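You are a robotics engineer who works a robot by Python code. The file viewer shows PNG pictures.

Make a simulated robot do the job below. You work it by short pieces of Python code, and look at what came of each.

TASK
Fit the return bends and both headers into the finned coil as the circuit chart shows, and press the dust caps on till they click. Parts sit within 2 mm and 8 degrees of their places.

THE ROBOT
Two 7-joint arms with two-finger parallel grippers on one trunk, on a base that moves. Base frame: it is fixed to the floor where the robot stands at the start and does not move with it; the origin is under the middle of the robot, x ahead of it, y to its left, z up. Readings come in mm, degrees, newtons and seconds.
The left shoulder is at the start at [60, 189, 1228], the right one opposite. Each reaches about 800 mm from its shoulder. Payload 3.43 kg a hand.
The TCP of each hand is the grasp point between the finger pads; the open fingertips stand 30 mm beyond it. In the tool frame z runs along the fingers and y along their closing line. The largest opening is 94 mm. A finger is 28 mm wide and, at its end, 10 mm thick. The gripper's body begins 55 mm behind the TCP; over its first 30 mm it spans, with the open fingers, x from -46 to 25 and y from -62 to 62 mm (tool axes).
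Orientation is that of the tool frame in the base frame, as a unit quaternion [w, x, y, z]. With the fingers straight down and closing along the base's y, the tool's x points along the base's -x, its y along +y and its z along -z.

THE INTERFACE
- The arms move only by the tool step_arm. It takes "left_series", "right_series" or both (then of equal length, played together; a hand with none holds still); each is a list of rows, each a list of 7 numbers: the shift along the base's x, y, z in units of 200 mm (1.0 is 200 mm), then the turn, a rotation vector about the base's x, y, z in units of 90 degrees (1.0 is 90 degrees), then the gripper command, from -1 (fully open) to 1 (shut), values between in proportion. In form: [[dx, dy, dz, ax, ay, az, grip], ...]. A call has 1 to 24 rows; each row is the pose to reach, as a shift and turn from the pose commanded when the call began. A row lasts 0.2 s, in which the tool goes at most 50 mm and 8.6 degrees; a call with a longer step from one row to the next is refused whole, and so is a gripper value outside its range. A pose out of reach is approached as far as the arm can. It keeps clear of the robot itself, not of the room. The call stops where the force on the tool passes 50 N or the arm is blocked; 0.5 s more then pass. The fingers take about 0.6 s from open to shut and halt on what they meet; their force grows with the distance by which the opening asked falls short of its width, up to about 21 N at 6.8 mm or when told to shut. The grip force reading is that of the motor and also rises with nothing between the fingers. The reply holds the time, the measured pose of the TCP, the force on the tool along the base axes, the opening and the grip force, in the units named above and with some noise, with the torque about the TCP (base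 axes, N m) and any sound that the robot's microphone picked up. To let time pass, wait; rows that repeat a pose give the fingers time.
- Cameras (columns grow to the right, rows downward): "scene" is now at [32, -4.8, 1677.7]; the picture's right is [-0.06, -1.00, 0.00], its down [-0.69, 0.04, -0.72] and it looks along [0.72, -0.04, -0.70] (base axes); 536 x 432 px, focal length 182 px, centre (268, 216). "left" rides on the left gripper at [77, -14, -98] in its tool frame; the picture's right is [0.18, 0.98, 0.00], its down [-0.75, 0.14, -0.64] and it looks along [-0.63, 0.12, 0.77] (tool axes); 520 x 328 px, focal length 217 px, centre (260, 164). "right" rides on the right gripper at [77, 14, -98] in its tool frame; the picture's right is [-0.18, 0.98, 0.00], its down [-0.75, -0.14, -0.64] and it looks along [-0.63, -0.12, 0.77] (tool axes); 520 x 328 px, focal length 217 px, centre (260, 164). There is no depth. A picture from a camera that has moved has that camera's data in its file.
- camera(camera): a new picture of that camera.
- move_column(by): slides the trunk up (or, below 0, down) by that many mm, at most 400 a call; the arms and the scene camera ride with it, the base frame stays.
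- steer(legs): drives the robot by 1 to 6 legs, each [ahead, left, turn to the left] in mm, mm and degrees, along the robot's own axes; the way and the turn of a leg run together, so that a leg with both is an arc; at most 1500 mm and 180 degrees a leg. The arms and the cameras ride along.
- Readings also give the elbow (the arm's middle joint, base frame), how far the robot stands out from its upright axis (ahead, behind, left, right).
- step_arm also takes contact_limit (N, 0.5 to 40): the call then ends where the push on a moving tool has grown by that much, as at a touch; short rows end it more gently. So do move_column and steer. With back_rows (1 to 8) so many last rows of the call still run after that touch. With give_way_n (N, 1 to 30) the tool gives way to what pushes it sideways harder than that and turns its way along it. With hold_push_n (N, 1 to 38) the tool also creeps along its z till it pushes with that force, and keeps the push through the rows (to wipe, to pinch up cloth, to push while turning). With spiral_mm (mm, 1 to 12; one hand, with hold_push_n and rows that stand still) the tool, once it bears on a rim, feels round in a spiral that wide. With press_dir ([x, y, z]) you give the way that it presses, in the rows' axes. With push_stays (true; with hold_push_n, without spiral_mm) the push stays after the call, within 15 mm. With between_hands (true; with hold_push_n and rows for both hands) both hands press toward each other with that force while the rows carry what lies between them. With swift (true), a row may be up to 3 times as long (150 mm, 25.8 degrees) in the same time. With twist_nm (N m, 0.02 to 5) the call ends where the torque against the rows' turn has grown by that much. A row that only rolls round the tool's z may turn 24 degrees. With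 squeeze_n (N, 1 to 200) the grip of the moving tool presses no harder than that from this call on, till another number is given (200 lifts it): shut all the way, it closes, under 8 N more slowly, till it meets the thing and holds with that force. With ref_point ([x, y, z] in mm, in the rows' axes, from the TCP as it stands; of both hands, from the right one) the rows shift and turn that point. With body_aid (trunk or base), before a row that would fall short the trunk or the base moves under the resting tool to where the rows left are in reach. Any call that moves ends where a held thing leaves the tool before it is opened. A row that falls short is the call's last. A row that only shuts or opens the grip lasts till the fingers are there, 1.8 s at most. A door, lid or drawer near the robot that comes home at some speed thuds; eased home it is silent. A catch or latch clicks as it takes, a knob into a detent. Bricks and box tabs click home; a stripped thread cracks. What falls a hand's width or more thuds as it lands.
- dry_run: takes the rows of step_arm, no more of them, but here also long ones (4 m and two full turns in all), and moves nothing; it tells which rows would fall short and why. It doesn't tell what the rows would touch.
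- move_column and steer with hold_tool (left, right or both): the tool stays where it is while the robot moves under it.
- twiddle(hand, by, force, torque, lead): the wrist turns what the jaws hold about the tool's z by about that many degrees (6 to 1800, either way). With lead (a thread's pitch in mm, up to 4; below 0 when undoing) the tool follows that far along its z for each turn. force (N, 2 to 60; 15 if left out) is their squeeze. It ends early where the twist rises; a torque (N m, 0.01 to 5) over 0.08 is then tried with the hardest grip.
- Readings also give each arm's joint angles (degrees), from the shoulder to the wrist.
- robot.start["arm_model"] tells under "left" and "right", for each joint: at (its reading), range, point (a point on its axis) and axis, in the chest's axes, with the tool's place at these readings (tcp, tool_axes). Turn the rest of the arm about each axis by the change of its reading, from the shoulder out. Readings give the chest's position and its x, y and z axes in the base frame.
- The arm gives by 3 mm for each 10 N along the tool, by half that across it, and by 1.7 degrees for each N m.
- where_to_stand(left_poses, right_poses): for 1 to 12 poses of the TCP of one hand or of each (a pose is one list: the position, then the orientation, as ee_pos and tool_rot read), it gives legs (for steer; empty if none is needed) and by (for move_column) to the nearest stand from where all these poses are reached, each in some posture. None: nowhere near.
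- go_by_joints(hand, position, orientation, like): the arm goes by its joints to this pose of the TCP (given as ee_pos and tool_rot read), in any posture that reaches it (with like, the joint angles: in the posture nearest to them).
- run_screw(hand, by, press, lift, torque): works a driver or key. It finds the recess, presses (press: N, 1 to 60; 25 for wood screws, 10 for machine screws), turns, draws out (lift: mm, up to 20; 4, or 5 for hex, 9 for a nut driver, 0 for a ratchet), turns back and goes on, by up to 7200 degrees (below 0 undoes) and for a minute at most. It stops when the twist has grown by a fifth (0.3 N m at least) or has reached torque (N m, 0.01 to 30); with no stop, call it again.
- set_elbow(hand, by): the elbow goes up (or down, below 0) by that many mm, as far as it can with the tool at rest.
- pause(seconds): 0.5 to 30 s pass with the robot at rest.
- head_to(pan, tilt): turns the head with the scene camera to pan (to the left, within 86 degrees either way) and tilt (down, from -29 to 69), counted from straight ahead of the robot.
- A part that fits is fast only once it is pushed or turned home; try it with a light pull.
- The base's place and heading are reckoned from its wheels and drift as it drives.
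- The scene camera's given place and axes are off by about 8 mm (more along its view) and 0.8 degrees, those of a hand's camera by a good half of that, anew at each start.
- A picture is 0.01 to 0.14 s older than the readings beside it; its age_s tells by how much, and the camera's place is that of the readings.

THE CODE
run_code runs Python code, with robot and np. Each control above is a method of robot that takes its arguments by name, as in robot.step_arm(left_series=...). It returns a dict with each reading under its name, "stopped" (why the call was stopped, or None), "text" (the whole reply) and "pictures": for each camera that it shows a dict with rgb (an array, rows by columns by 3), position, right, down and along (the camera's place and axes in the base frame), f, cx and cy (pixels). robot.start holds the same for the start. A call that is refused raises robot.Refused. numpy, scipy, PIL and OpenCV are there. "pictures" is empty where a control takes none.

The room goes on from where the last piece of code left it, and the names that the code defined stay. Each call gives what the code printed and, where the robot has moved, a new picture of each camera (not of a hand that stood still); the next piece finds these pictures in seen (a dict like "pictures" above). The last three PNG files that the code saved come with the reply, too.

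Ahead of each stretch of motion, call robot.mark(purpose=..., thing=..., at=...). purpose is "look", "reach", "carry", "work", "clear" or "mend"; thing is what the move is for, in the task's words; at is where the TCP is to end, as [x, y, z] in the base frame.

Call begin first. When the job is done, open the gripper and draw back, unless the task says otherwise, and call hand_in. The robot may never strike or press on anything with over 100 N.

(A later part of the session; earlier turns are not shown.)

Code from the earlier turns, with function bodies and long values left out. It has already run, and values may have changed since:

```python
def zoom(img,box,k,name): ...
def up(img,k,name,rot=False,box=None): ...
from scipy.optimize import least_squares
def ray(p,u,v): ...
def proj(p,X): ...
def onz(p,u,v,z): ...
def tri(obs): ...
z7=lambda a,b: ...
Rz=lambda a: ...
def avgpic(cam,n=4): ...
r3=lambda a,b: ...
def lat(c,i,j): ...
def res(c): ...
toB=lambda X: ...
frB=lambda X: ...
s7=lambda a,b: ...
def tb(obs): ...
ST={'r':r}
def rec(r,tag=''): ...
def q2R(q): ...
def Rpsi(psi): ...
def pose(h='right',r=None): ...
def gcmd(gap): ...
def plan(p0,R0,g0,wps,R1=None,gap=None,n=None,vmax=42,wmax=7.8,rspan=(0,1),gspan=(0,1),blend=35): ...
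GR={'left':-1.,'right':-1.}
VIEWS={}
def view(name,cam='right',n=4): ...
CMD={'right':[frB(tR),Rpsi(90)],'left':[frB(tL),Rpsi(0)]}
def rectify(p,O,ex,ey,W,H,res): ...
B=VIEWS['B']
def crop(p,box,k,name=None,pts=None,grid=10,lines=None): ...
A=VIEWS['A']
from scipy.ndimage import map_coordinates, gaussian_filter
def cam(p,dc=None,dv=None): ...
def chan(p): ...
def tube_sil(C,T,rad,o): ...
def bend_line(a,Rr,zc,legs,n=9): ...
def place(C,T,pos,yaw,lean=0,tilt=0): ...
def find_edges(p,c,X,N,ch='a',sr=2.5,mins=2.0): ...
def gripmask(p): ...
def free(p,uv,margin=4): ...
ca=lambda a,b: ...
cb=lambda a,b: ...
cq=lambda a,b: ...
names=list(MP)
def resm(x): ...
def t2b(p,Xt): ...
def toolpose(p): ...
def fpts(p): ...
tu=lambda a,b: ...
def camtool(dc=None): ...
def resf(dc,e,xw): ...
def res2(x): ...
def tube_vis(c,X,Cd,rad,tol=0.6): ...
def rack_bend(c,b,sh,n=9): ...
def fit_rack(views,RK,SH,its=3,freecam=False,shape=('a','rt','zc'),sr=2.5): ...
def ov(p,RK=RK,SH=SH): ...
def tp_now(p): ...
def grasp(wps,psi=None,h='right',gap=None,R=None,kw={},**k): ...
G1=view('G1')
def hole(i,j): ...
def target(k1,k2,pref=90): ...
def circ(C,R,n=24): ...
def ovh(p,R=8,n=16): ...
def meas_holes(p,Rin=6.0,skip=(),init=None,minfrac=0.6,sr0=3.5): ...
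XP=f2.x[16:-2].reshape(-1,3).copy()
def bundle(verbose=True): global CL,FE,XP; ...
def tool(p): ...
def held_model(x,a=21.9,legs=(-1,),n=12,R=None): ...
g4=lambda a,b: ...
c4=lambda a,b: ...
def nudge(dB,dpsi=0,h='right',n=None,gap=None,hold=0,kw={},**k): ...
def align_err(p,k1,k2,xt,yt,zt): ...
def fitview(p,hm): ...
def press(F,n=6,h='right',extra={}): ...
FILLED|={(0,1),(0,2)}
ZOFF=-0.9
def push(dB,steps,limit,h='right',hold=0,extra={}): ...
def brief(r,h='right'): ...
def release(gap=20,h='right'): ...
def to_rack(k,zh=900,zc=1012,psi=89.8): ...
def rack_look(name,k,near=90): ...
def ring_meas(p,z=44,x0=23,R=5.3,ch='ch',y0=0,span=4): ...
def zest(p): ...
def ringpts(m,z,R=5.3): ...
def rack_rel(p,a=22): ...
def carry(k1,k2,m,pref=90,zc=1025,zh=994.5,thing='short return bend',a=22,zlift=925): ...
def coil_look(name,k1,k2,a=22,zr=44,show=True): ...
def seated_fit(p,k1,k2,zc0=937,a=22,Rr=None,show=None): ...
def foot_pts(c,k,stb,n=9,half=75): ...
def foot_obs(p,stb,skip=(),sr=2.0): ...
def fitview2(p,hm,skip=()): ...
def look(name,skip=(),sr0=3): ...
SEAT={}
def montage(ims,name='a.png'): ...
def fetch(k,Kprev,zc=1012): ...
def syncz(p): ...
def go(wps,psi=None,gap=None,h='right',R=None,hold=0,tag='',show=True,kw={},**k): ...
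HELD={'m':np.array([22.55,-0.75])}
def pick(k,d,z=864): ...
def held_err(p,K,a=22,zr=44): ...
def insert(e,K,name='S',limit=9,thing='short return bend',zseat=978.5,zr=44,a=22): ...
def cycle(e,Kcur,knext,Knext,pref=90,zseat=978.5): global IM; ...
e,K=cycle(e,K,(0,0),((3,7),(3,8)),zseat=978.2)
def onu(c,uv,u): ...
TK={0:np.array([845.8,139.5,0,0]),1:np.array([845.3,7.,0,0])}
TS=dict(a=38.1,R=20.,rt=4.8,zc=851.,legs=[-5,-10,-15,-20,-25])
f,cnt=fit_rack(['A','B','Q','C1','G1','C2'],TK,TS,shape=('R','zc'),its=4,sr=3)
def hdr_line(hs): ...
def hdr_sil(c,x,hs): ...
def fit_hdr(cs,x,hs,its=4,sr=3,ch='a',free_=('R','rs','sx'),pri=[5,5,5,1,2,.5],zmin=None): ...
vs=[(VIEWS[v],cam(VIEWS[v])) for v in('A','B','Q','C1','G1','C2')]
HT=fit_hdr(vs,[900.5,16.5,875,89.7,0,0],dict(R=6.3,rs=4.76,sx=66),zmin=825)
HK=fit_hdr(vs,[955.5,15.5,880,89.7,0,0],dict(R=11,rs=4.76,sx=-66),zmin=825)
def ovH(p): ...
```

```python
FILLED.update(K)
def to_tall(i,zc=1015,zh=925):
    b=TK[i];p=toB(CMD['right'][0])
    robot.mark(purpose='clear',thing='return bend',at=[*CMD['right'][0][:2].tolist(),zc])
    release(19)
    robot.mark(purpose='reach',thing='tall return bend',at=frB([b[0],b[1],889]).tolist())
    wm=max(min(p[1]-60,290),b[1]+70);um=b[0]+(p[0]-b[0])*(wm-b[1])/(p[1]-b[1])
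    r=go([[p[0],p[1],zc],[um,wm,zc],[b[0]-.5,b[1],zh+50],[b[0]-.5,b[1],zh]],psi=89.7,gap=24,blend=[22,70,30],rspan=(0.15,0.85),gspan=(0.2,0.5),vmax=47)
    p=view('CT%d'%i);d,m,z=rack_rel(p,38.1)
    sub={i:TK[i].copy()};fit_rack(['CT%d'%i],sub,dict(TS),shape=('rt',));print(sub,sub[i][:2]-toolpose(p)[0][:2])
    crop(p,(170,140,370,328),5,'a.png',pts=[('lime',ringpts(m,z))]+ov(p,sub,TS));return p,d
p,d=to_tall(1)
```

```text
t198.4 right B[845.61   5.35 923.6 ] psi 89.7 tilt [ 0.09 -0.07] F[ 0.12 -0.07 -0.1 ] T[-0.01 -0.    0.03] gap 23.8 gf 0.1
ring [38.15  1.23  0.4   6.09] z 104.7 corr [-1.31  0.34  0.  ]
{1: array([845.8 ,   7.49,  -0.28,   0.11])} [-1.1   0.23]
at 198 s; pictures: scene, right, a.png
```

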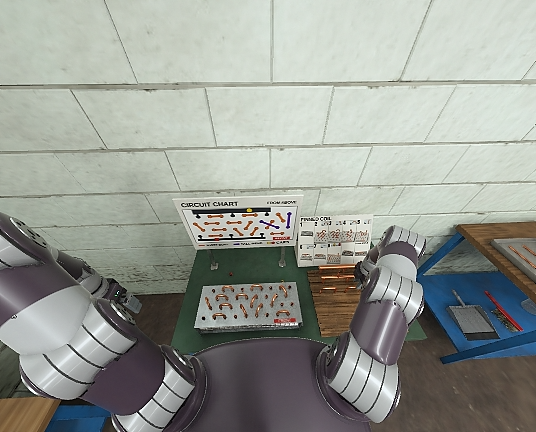

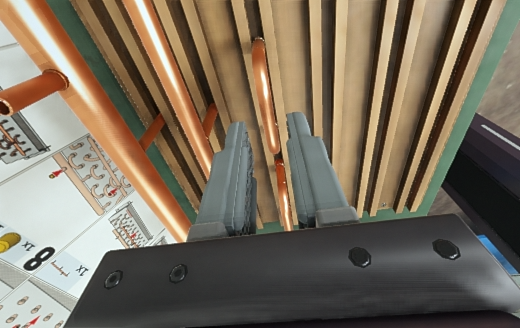

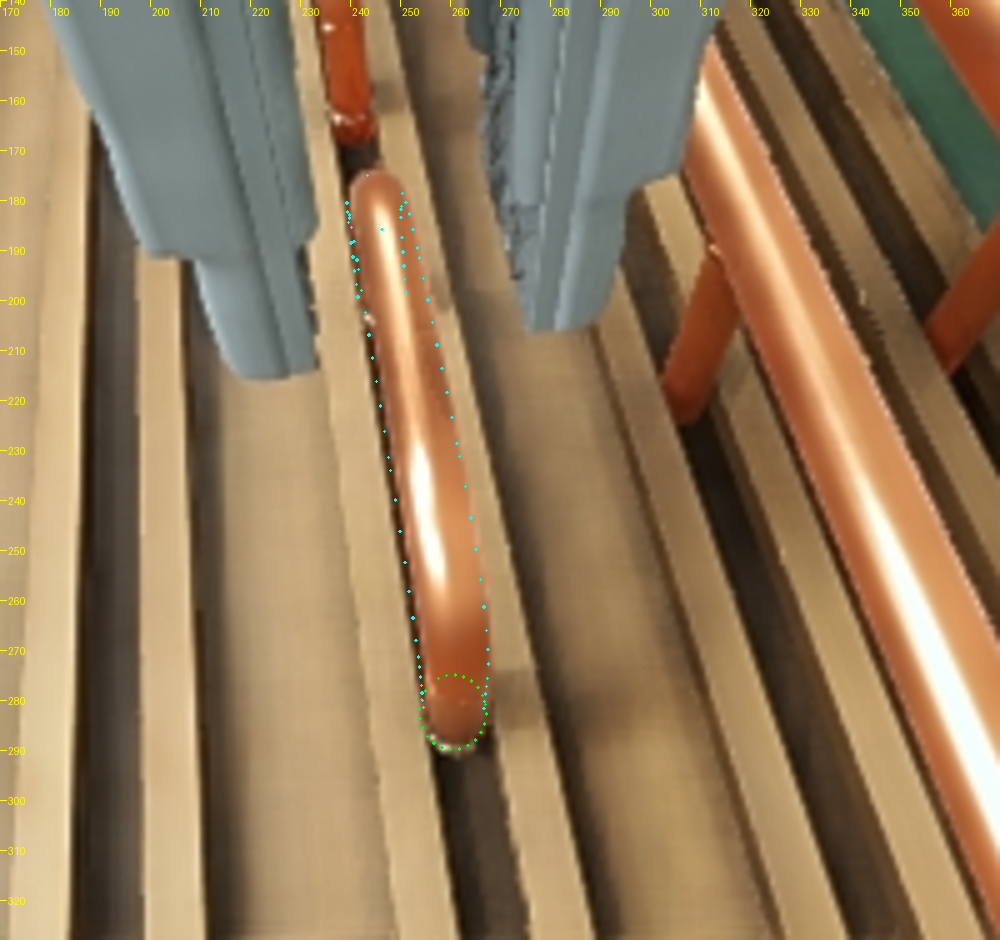

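```python
def pick_tall(d):
    p=toB(CMD['right'][0]);r=grasp([[p[0]+d[0],p[1]+d[1],889.7]])
    g=view('GT');m=ring_meas(g,69.6,38.6,ch='a',span=2);print('held',m);HELD['m']=m
    assert 8.3<r['right_finger_gap']<10
    return m
def tall_look(name,K):
    p=look(name,K);e,dps,m=held_err(p,K,38.1,69.6);syncz(p)
    crop(p,(190,150,340,328),6,'a.png',pts=ovh(p,6.0,20)+[('lime',ringpts(m,69.6))]);return e
m=pick_tall([-1.2,0.3])
K=((1,6),(2,7));OFF=np.array([1.2,0.6])
r=carry(*K,m,pref=60,zc=1062,zh=1020.2,thing='tall return bend',a=38.1,zlift=975)
e=tall_look('HT1',K)
```

```text
t200.0 right B[844.48   5.8  889.4 ] psi 89.7 tilt [-0.09  0.07] F[-0.23 -0.77  0.2 ] T[-0.    0.02  0.01] gap 7.9 gf 21.3 right_mean force: [-0.05, -0.12, -0.07]
held [38.3  -0.35 -0.13 10.21]
Traceback (most recent call last):
  File "code55", line 10, in <module>
    m=pick_tall([-1.2,0.3])
  File "code55", line 5, in pick_tall
    assert 8.3<r['right_finger_gap']<10
           ^^^^^^^^^^^^^^^^^^^^^^^^^^^^
AssertionError
at 200 s; pictures: scene, right
```

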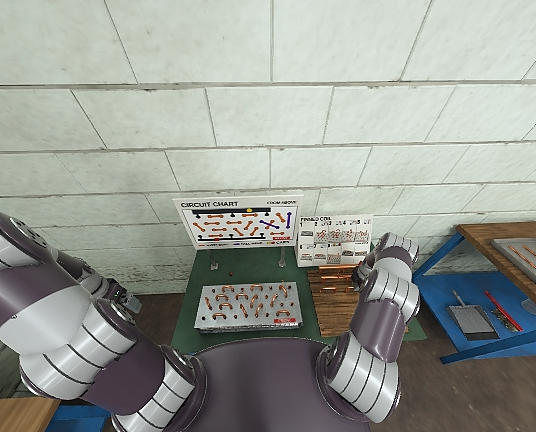

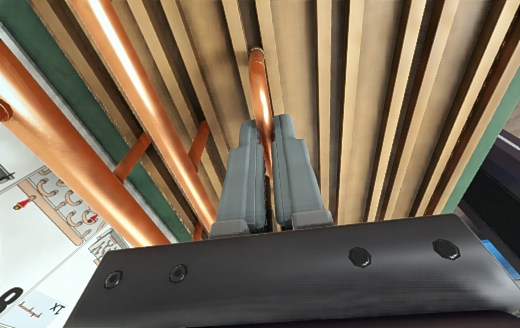

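```python
m=HELD['m']
K=((1,6),(2,7));OFF=np.array([1.2,0.6])
r=carry(*K,m,pref=60,zc=1062,zh=1020.2,thing='tall return bend',a=38.1,zlift=975)
e=tall_look('HT1',K)
```

```text
t204.4 right B[ 777.74  421.71 1018.3 ] psi 59.7 tilt [-0.12 -0.23] F[-0.48  0.3  -0.8 ] T[-0.02  0.05 -0.03] gap 7.9 gf 20.7
view [ 0.6  -1.03 -1.21 -0.03  0.02 -0.12] 3 13 0.26 tool [ 778.06  422.26 1018.49]
ring [38.5  -0.69  0.12  4.93] err [-0.52  0.8  -5.43] dpsi 0.06 tilt [-0.13 -0.18] cmd offset [ 1.49  0.52 -1.71]
at 204 s; pictures: scene, right, a.png
```

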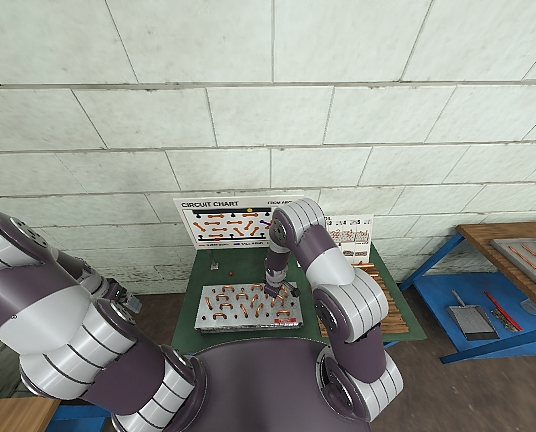

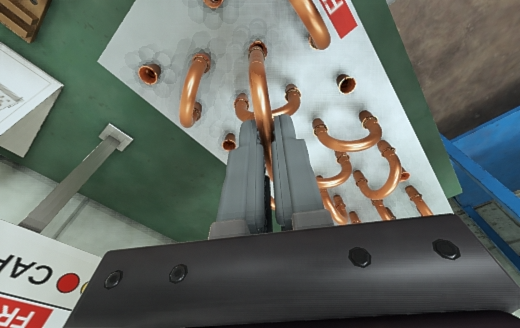

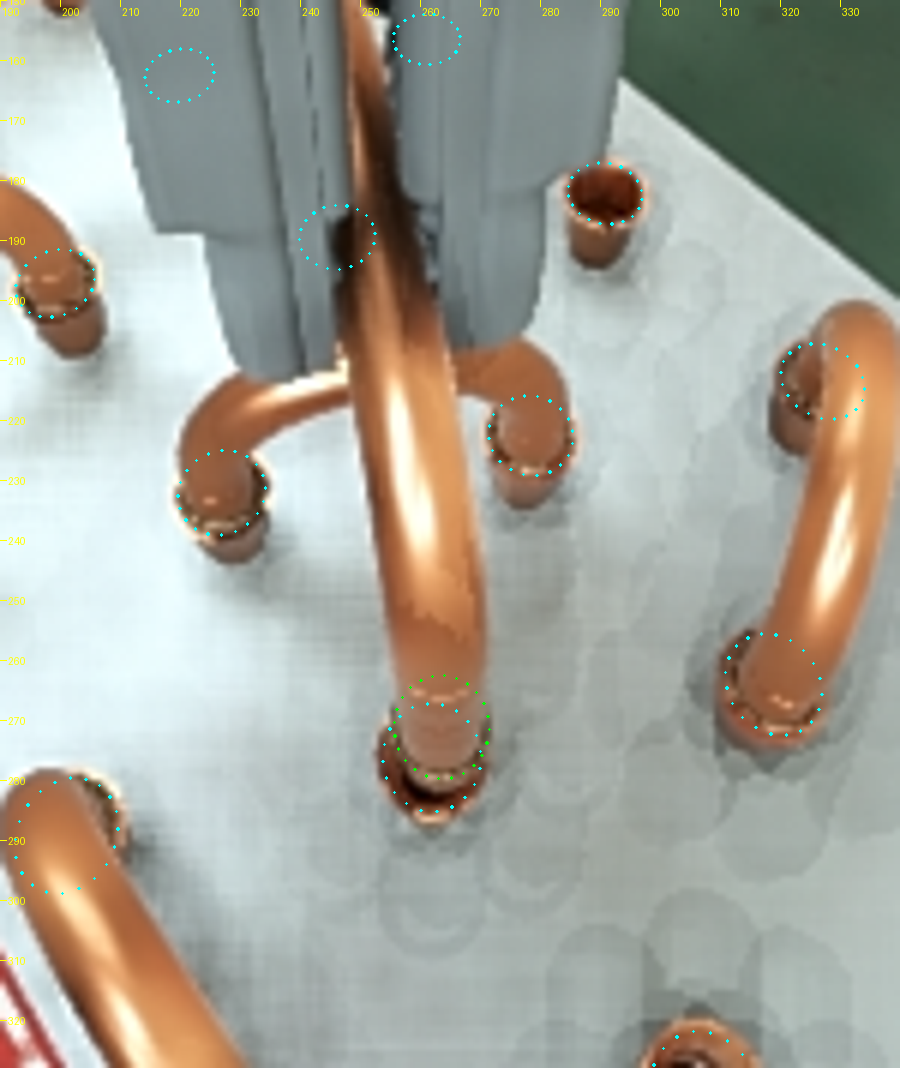

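```python
p,z,m=insert(e,K,'ST1',thing='tall return bend',zseat=1003.6,zr=69.6,a=38.1);SEAT[K]=z;CMD['right'][0][2]=z-ZOFF-0.3
crop(p,(190,150,340,328),5,'a.png')
```

```text
t206.6 right B[ 776.88  422.74 1004.6 ] psi 59.7 tilt [-0.12 -0.23] F[-0.73 -0.38 -0.3 ] T[0.01 0.02 0.01] gap 7.9 gf 21.7 stopped in row 8 (right hand): the force on the tool changed by as much as was asked; the commanded pose now lies on the row's line, as far along as t
view [ 0.57  0.87 -0.69  0.03  0.02 -0.08] 2 11 0.34 tool [ 777.78  423.04 1004.24]
seat z 1004.24
ring [38.15 -0.49  1.42  9.92] err [-0.18 -0.34  8.82] dpsi 0.05 tilt [-0.17 -0.21] cmd offset [ 1.74  0.5  -1.39]
at 207 s; pictures: scene, right, a.png
```

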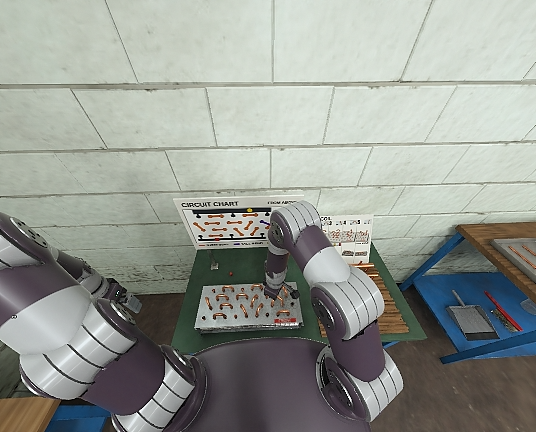

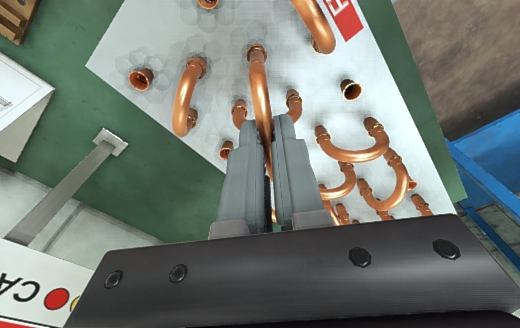

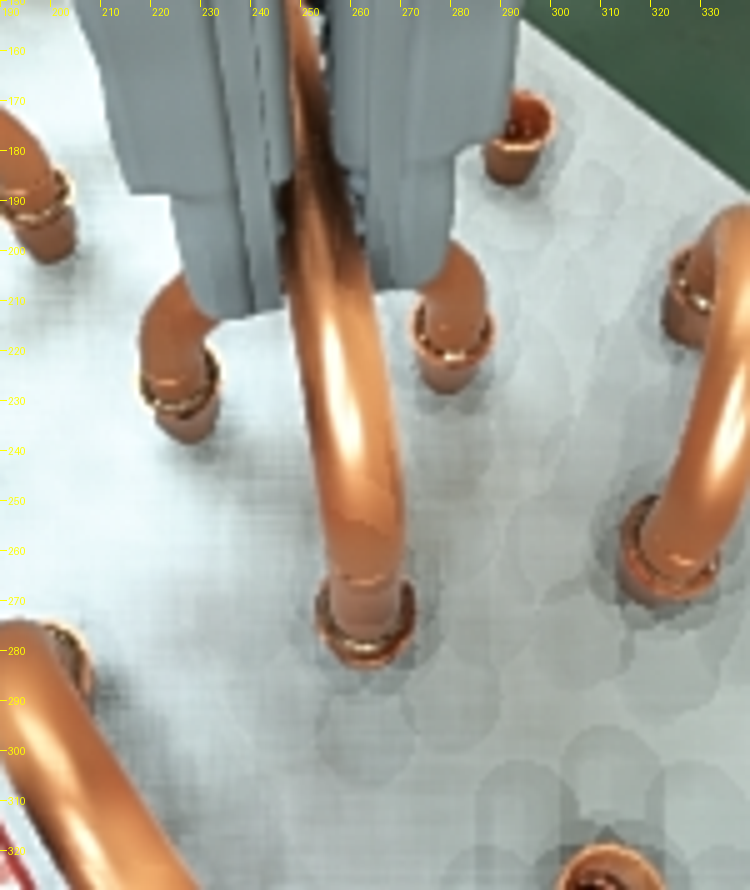

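```python
FILLED.update(K)
p,d=to_tall(0,zc=1040)
assert np.abs(d).max()<2.5
def pick_tall(d):
    p=toB(CMD['right'][0]);r=grasp([[p[0]+d[0],p[1]+d[1],889.7]])
    g=view('GT');m=ring_meas(g,69.6,38.6,ch='a',span=2);print('held',m);HELD['m']=m
    assert 7.3<r['right_finger_gap']<10
    return m
import shutil;shutil.copy('a.png','b.png')
m=pick_tall(d)
K=((0,8),(2,8));OFF=np.array([1.2,0.3])
r=carry(*K,m,pref=0,zc=1062,zh=1020.2,thing='tall return bend',a=38.1,zlift=975)
e=tall_look('HT0',K)
```

```text
t210.4 right B[847.06 138.57 925.5 ] psi 89.5 tilt [-0.23 -0.11] F[ 0.41 -0.    0.2 ] T[0.03 0.01 0.01] gap 23.3 gf 0.1
ring [39.1  -0.24  0.3   5.71] z 105.4 corr [-0.17 -0.61 -0.  ]
{0: array([845.97, 138.79,  -0.29,  -0.3 ])} [-0.99  0.57]
t212.1 right B[846.21 136.1  889.  ] psi 89.5 tilt [ 0.02 -0.16] F[ 0.5  -0.81  1.  ] T[0.01 0.02 0.  ] gap 8.6 gf 21.0 right_mean force: [-0.07, 0.14, 0.02]
held [37.6   0.45  0.28  7.95]
t217.6 right B[ 794.1   345.42 1019.6 ] psi -0.2 tilt [-0.37  0.19] F[-0.49 -0.12 -0.3 ] T[ 0.01 -0.01  0.04] gap 8.5 gf 21.2
view [ 1.5   0.58 -0.21  0.01  0.01 -0.04] 1 11 0.26 tool [ 795.36  344.99 1020.  ]
ring [37.8  -0.11  0.18  6.21] err [ 1.    0.18 -6.93] dpsi -0.21 tilt [-0.32  0.22] cmd offset [ 0.86  0.05 -0.2 ]
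at 218 s; pictures: scene, right, b.png, a.png
```

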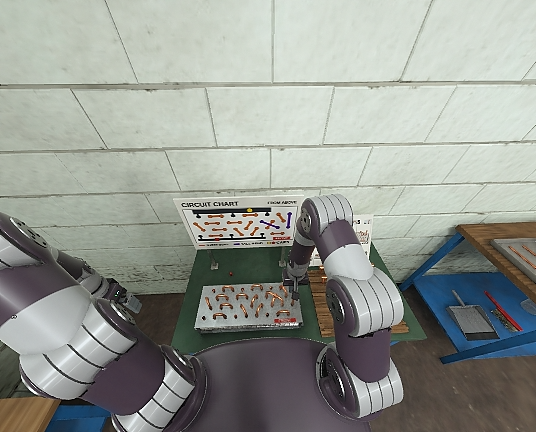

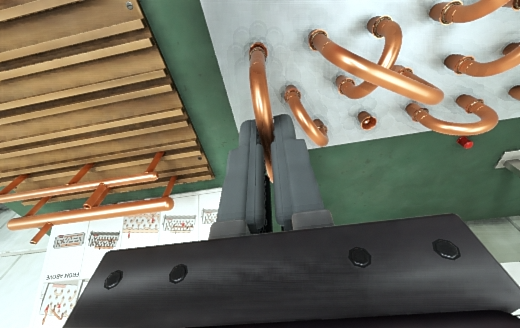

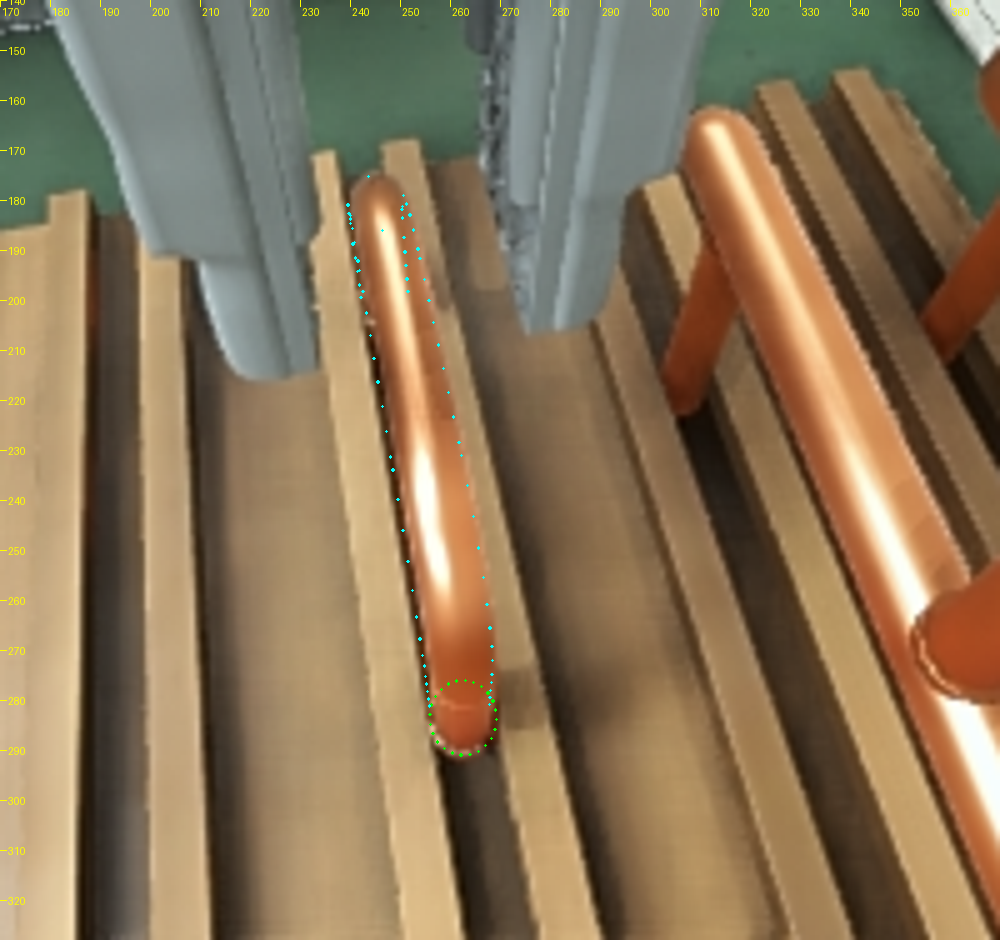

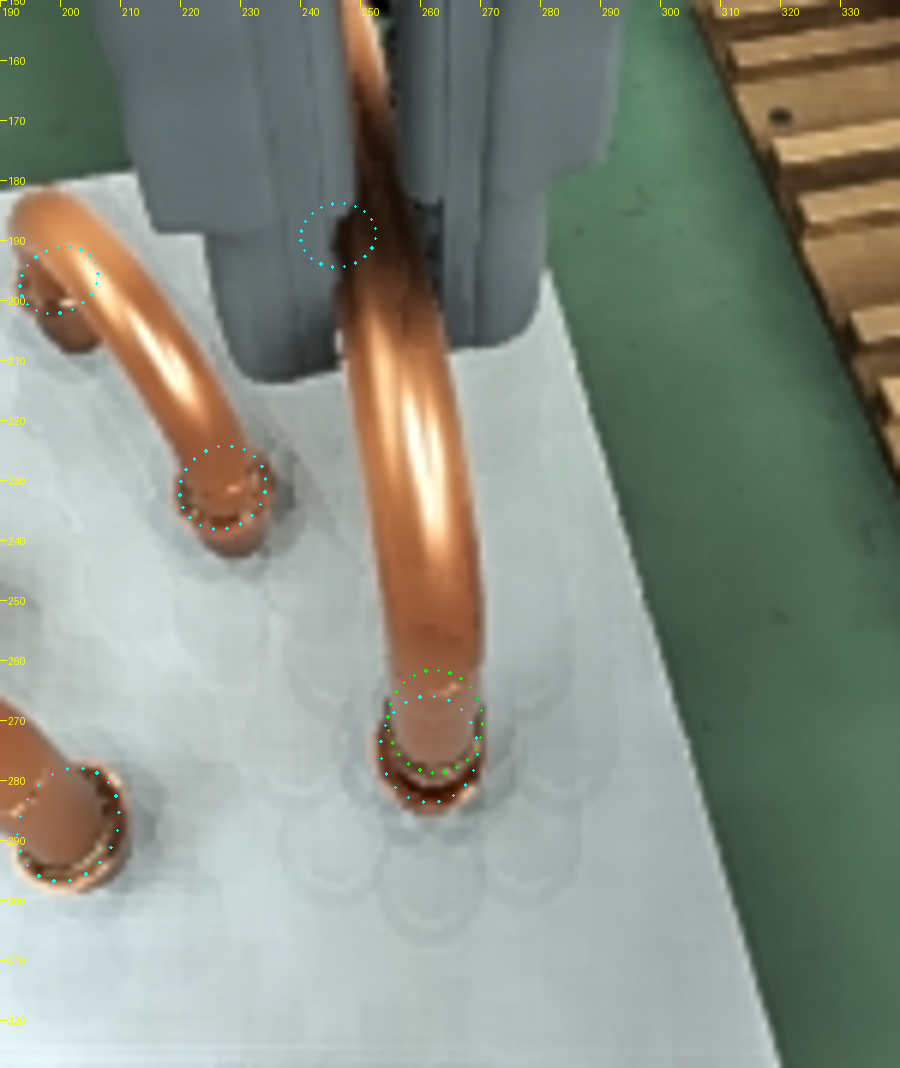

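```python
p,z,m=insert(e,K,'ST0',thing='tall return bend',zseat=1004.3,zr=69.6,a=38.1);SEAT[K]=z;CMD['right'][0][2]=z-ZOFF-0.3
crop(p,(0,100,340,328),4,'a.png')
crop(VIEWS['H07'],(340,0,520,260),5,'b.png');crop(B,(330,0,520,260),5,'c.png')
```

```text
t219.8 right B[ 795.85  345.02 1004.1 ] psi -0.3 tilt [-0.48  0.17] F[-2.34 -0.97  2.  ] T[-0.03 -0.06 -0.03] gap 8.5 gf 20.8 stopped in row 8 (right hand): the force on the tool changed by as much as was asked; the commanded pose now lies on the row's line, as far along as t
view [ 0.69  0.33 -1.08  0.    0.04 -0.09] 1 10 0.33 tool [ 796.54  345.44 1004.47]
seat z 1004.47
ring [37.7  -0.07  1.31  9.95] err [-0.18 -0.11  8.6 ] dpsi -0.12 tilt [-0.39  0.09] cmd offset [1.04 0.31 0.34]
at 220 s; pictures: scene, right, a.png, b.png, c.png
```

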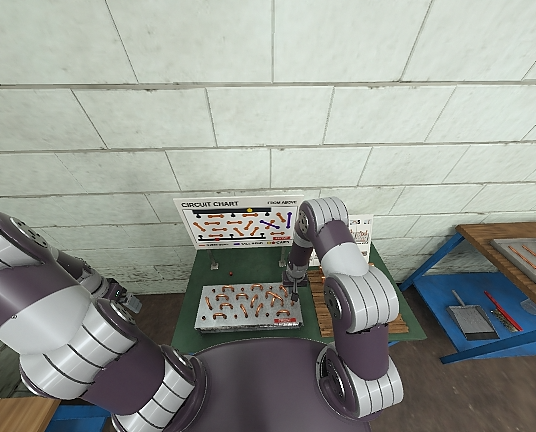

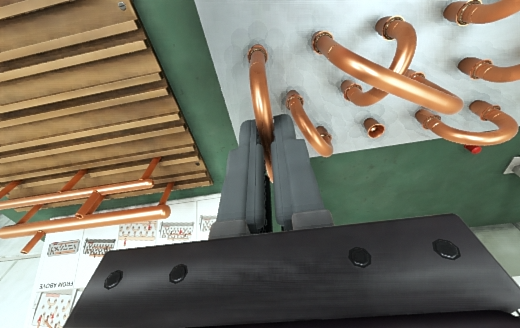

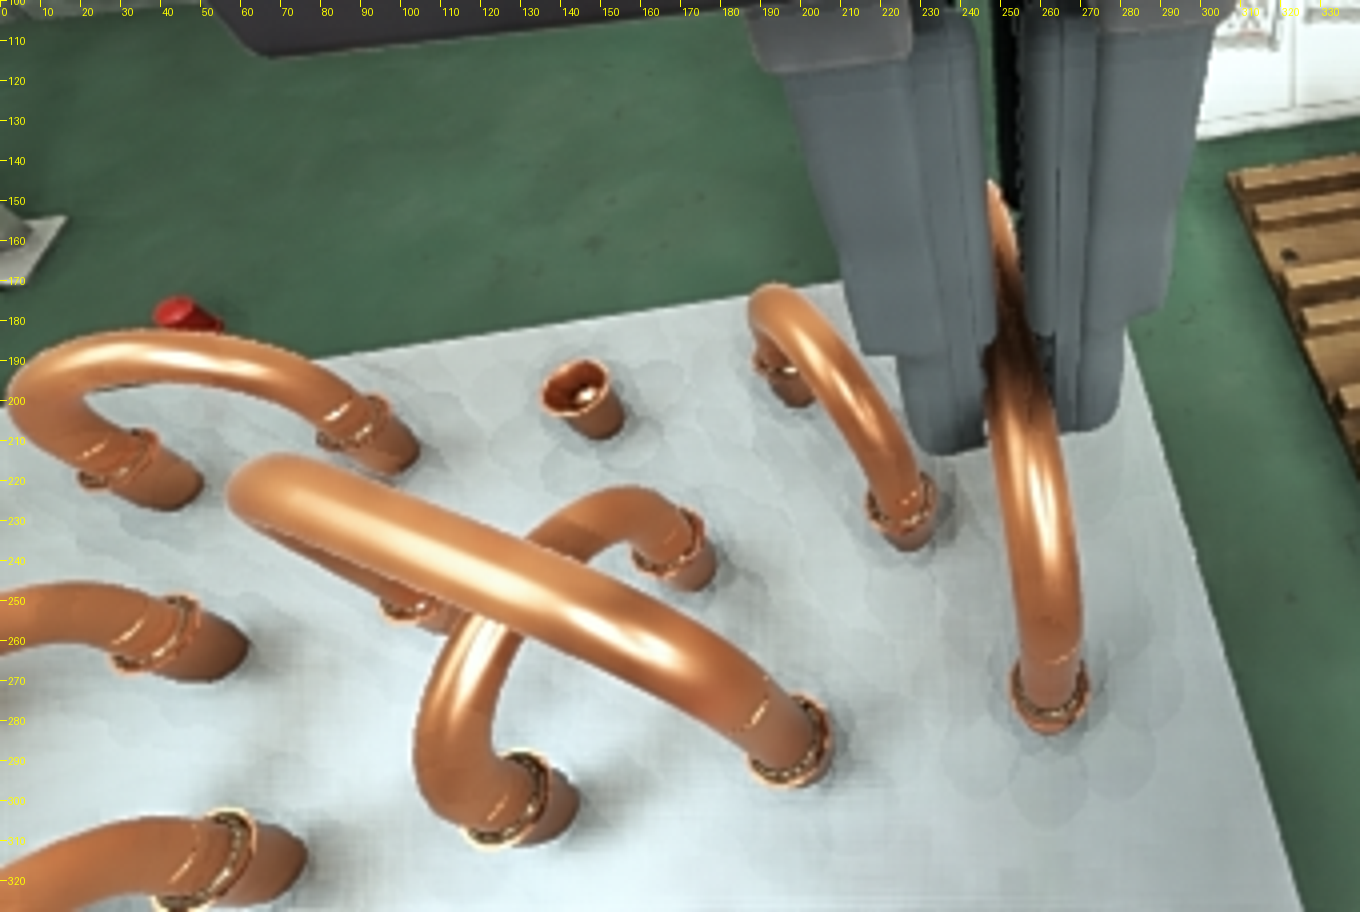

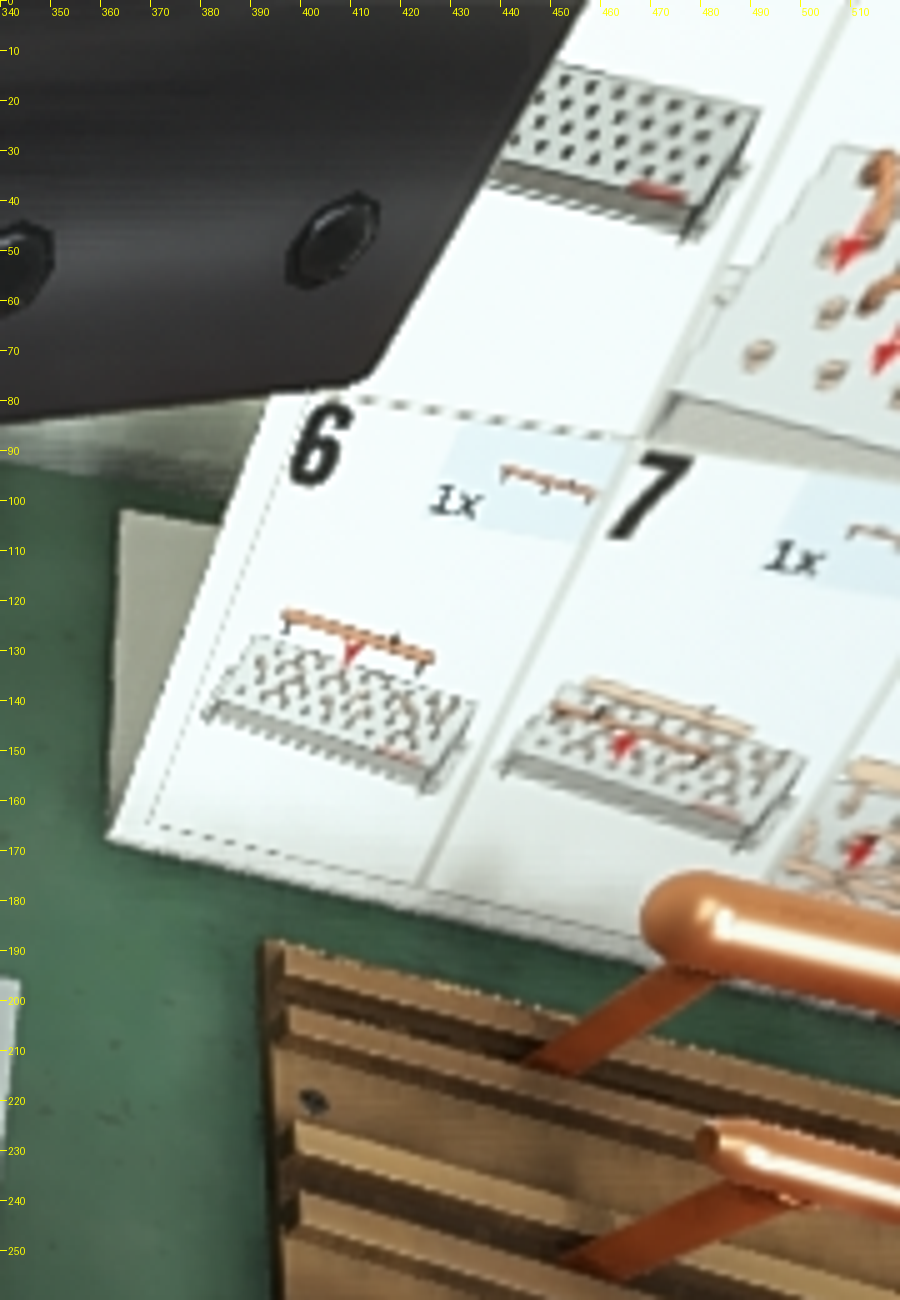

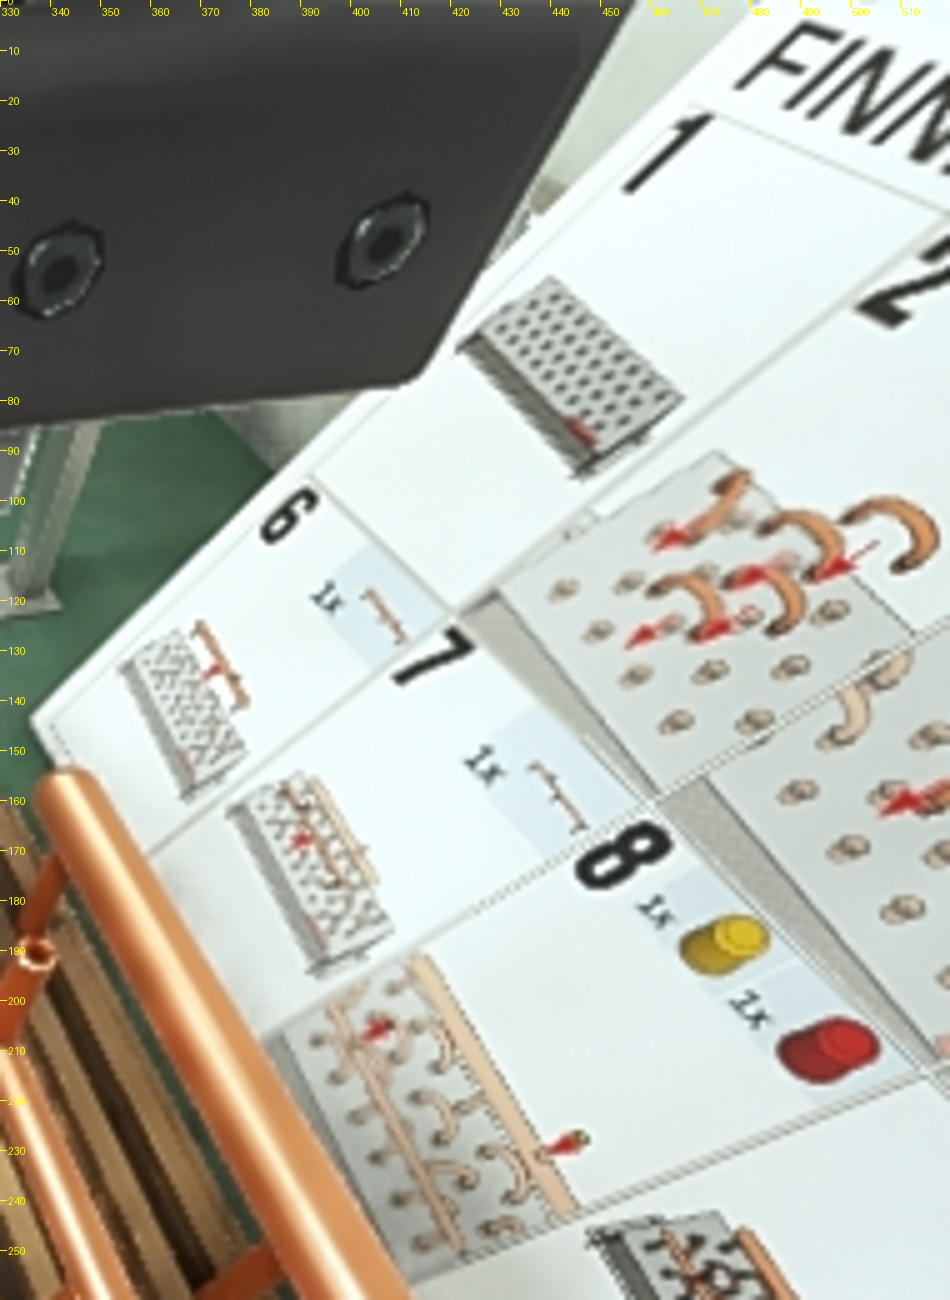

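```python
cH,cB=cam(VIEWS['H07']),cam(B)
h5=lambda a,b:tu(340+a/5,b/5);b5=lambda a,b:tu(330+a/5,b/5)
for n,a,b in(('BL',(106,836),(30,720)),('red arrow 6',(350,655),(210,671)),('red arrow 7',(622,745),(301,839)),('cross 6/7',(640,440),(457,612)),('coil1 corner',(762,110),(685,397)),('arrow 2',(848,255),(670,537)),('arrow8',(860,852),(377,1029))):
    print(n,tri([(cH,*h5(*a)),(cB,*b5(*b))]))
print(ST['r']['right_joint angles'],toB(ST['r']['chest position']))
def dry(wps,R1,h='right'):
    p0,R0=CMD[h];rv=(R1*R0.inv()).as_rotvec()/(np.pi/2)
    rows=[[*((frB(np.array(w,float))-p0)/200),*rv,GR[h]] for w in wps]
    print(robot.dry_run(**{h+'_series':[[float(x) for x in q] for q in rows]})['text'])
dry([[800,345,1040],[930,100,1020],[955.8,15.6,960],[955.8,15.6,895],[955.8,15.6,1000],[900,150,1090],[836,565,1090],[836,565,1010]],Rpsi(89.7))
```

```text
BL (array([1011.35,  262.06,  802.54]), [array([-0. ,  0.1]), array([ 0.1, -0.1])])
red arrow 6 (array([1045.78,  216.55,  866.33]), [array([-0.1,  0.5]), array([ 0.3, -0.3])])
red arrow 7 (array([1041.59,  141.38,  857.37]), [array([-0.1,  0.4]), array([ 0.2, -0.2])])
cross 6/7 (array([1080.74,  172.03,  925.06]), [array([-0.2,  0.7]), array([ 0.4, -0.5])])
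coil1 corner (array([1117.45,  180.1 ,  989.5 ]), [array([-0.3,  0.7]), array([ 0.4, -0.5])])
arrow 2 (array([1103.82,  149.16,  966.11]), [array([-0.4,  1. ]), array([ 0.6, -0.7])])
arrow8 (array([1034.12,   76.13,  843.69]), [array([-0. ,  0.3]), array([ 0.2, -0.1])])
[-9.7, 33.5, 30.7, 109.4, 2.6, 6.6, 8.0] [ 430.3   477.14 1304.  ]
every row is in reach
at 220 s; pictures: scene
```

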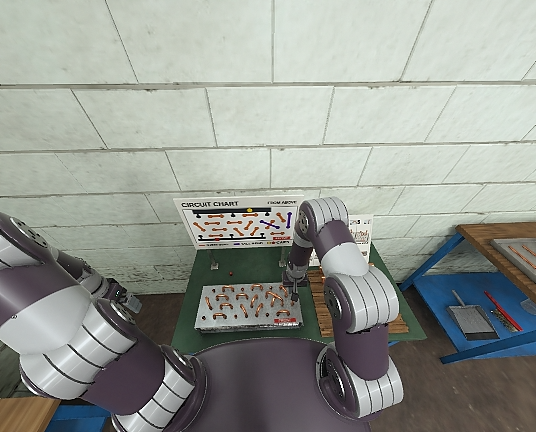

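```python
FILLED.update(K)
p0=toB(CMD['right'][0])
robot.mark(purpose='clear',thing='tall return bend',at=[*CMD['right'][0][:2].tolist(),1045])
release(19)
robot.mark(purpose='reach',thing='thick header',at=frB([955.8,15.6,894.5]).tolist())
r=go([[p0[0],p0[1],1045],[900,150,1030],[954.8,15.6,985],[954.8,15.6,932]],psi=89.7,gap=38,blend=[22,70,30],rspan=(0.17,0.92),gspan=(0.25,0.6),vmax=45)
p=view('CK');print(tp_now(p))
crop(p,(120,80,400,328),5,'a.png',pts=ovH(p)[:2])
```

```text
t225.5 right B[956.12  15.84 931.2 ] psi 89.7 tilt [-0.16 -0.02] F[-0.39 -0.09  0.5 ] T[0.02 0.01 0.02] gap 38.1 gf 0.1
(array([955.7 ,  14.85, 931.6 ]), np.float64(89.62628418141301), array([-0.28, -0.17]))
at 226 s; pictures: scene, right, a.png
```

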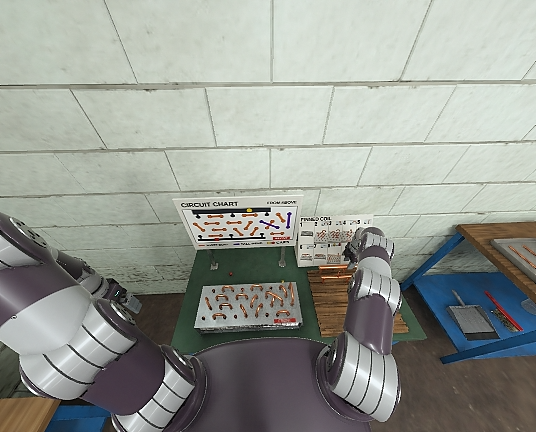

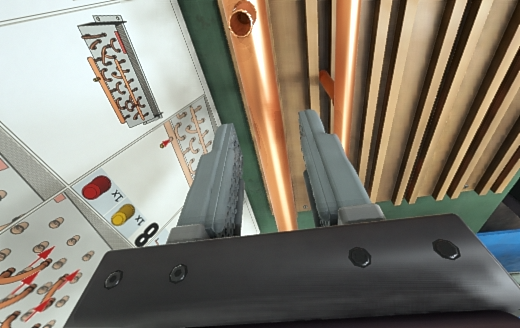

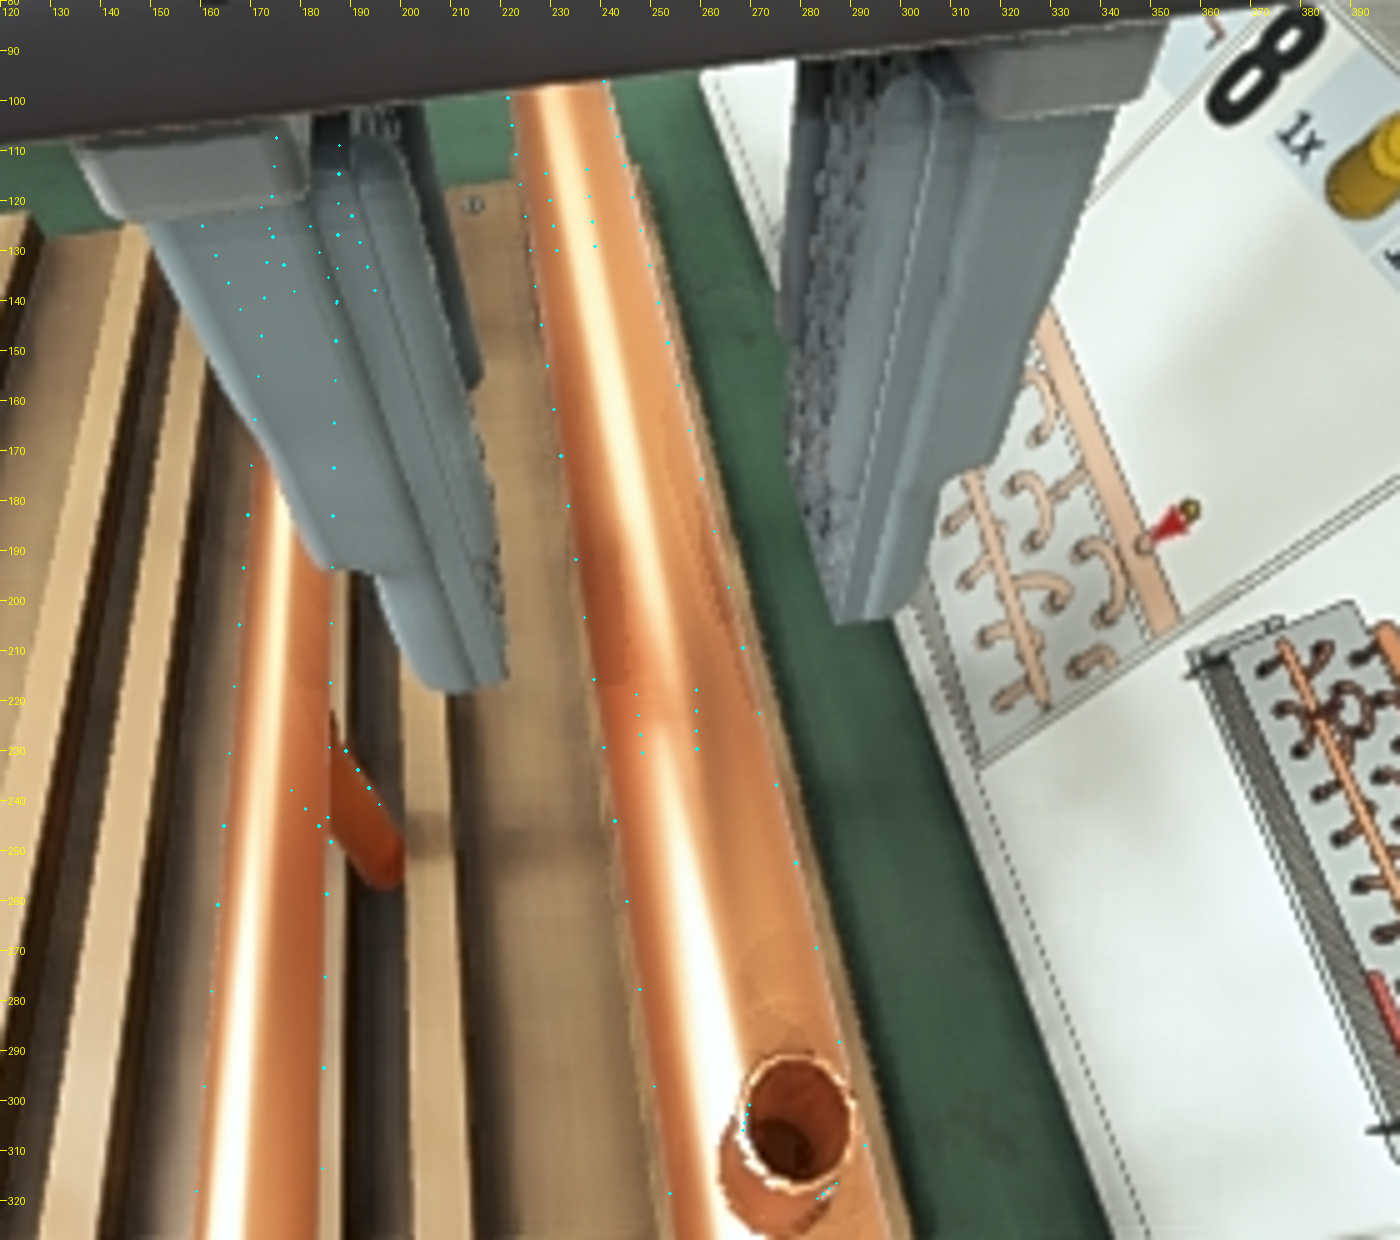

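```python
def circle_fit(p,c,C,R,ch='nL',sr=2.5,its=4,mins=5,sel=None,n=36,useFree=True):
    chan(p);p['nL']=-gaussian_filter(p['Lm'],0.3);x=np.array([0,0,R],float)
    for it in range(its):
        X,N=circ(C+[x[0],x[1],0],x[2],n);e,nn,ok,g=find_edges(p,c,X,N,ch,sr=sr if it<2 else 1.25,mins=mins)
        if useFree: ok&=free(p,e)
        if sel is not None: ok&=sel(N)
        f=least_squares(lambda y:((proj(c,circ(C+[y[0],y[1],0],y[2],n)[0])-e)*nn).sum(1)[ok]/.2,x,loss='cauchy');x=f.x
    return C+[x[0],x[1],0],x[2],int(ok.sum()),np.median(np.abs(f.fun))*.2
def tube_fit(p,z,R,xs,ch='a',y0=0):
    c=camtool();x=np.array([y0,0,R],float);xs=np.asarray(xs,float)
    def mod(x):
        C=np.stack([xs,x[0]+xs*np.radians(x[1]),z+0*xs],1);return tube_sil(C,np.tile([1.,0,0],(len(xs),1)),x[2],c['position'])
    for it in range(4):
        X,N=mod(x);e,nn,ok,g=find_edges(p,c,X,N,ch,sr=3 if it<2 else 1.5,mins=2);ok&=free(p,e,6)
        f=least_squares(lambda y:((proj(c,mod(y)[0])-e)*nn).sum(1)[ok]/.3,x,loss='cauchy');x=f.x
    return x,int(ok.sum()),np.median(np.abs(f.fun))*.3,proj(c,mod(x)[0][ok])
zt=zest(p)-879.5;print(zt)
ct=camtool();C0=onz(ct,*tu(279.3,304.3),zt-42.8);print(C0)
cf=circle_fit(p,ct,C0,4.1);print(cf)
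tf=tube_fit(p,zt,10.8,np.arange(-100,62,4));print(tf[:3])
crop(p,(220,90,320,328),5,'a.png',pts=[('cyan',tf[3]),('lime',proj(ct,circ(cf[0],cf[1])[0]))])
```

```text
51.75016045818211
[64.79 -0.57  8.95]
(array([64.7 , -0.7 ,  8.95]), np.float64(3.9235405467430025), 36, np.float64(0.11739616142469059))
(array([-0.42, -0.06, 10.52]), 82, np.float64(0.17474684912215777))
at 226 s; pictures: a.png
```

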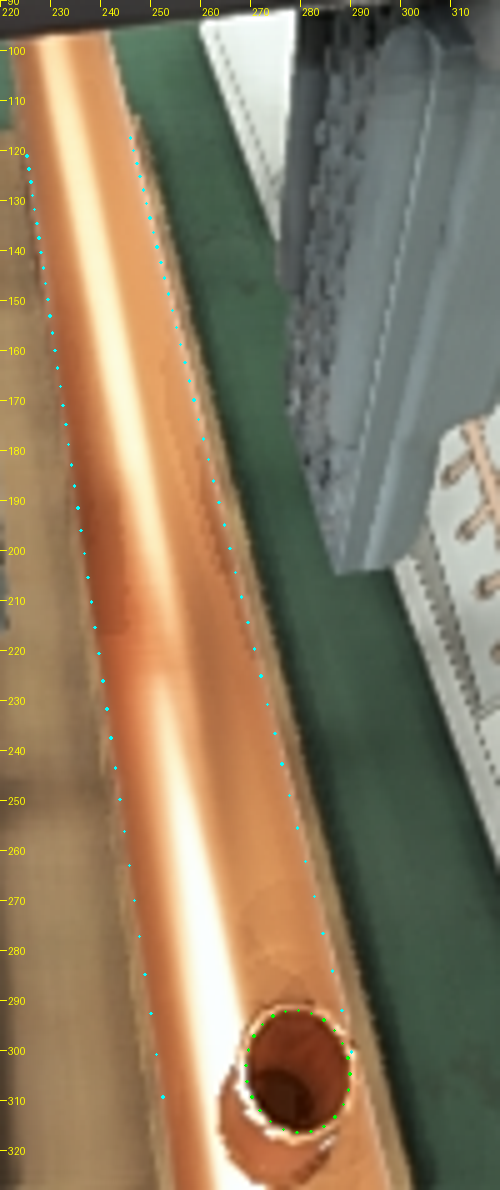

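```python
p0=toB(CMD['right'][0]);r=grasp([[p0[0]+0.2,p0[1]+1.2,895.3]])
def hdr_meas(p,zt,R,sx,hs,ch='a',show='a.png'):
    ct=camtool()
    cf=circle_fit(p,ct,np.array([sx,0,zt-hs]),3.95,sr=5);cf=circle_fit(p,ct,cf[0],cf[1])
    tf=tube_fit(p,zt,R,np.arange(20,58,2),ch)
    print('stub',cf,'tube',tf[:3])
    crop(p,(200,80,330,328),5,show,pts=[('cyan',tf[3]),('lime',proj(ct,circ(cf[0],cf[1])[0]))]);return cf,tf
GK=view('GK');zt=zest(GK)-879.5;print(zt,tp_now(GK));cf,tf=hdr_meas(GK,zt,10.6,66,42.8)
```

```text
t227.1 right B[955.52  16.21 894.  ] psi 89.5 tilt [ 0.09 -0.07] F[ 0.27  0.17 -0.2 ] T[ 0.04  0.04 -0.02] gap 21.4 gf 21.2 right_mean force: [0.34, 0.01, 0.17]
14.554765280497577 (array([955.04,  16.42, 893.42]), np.float64(89.65825000202868), array([ 0.12, -0.16]))
stub (array([ 66.01,  -0.42, -28.25]), np.float64(4.030115364970026), 36, np.float64(0.16630618993935184)) tube (array([-0.22, -0.11, 11.15]), 32, np.float64(0.11031178421012605))
at 227 s; pictures: scene, right, a.png
```

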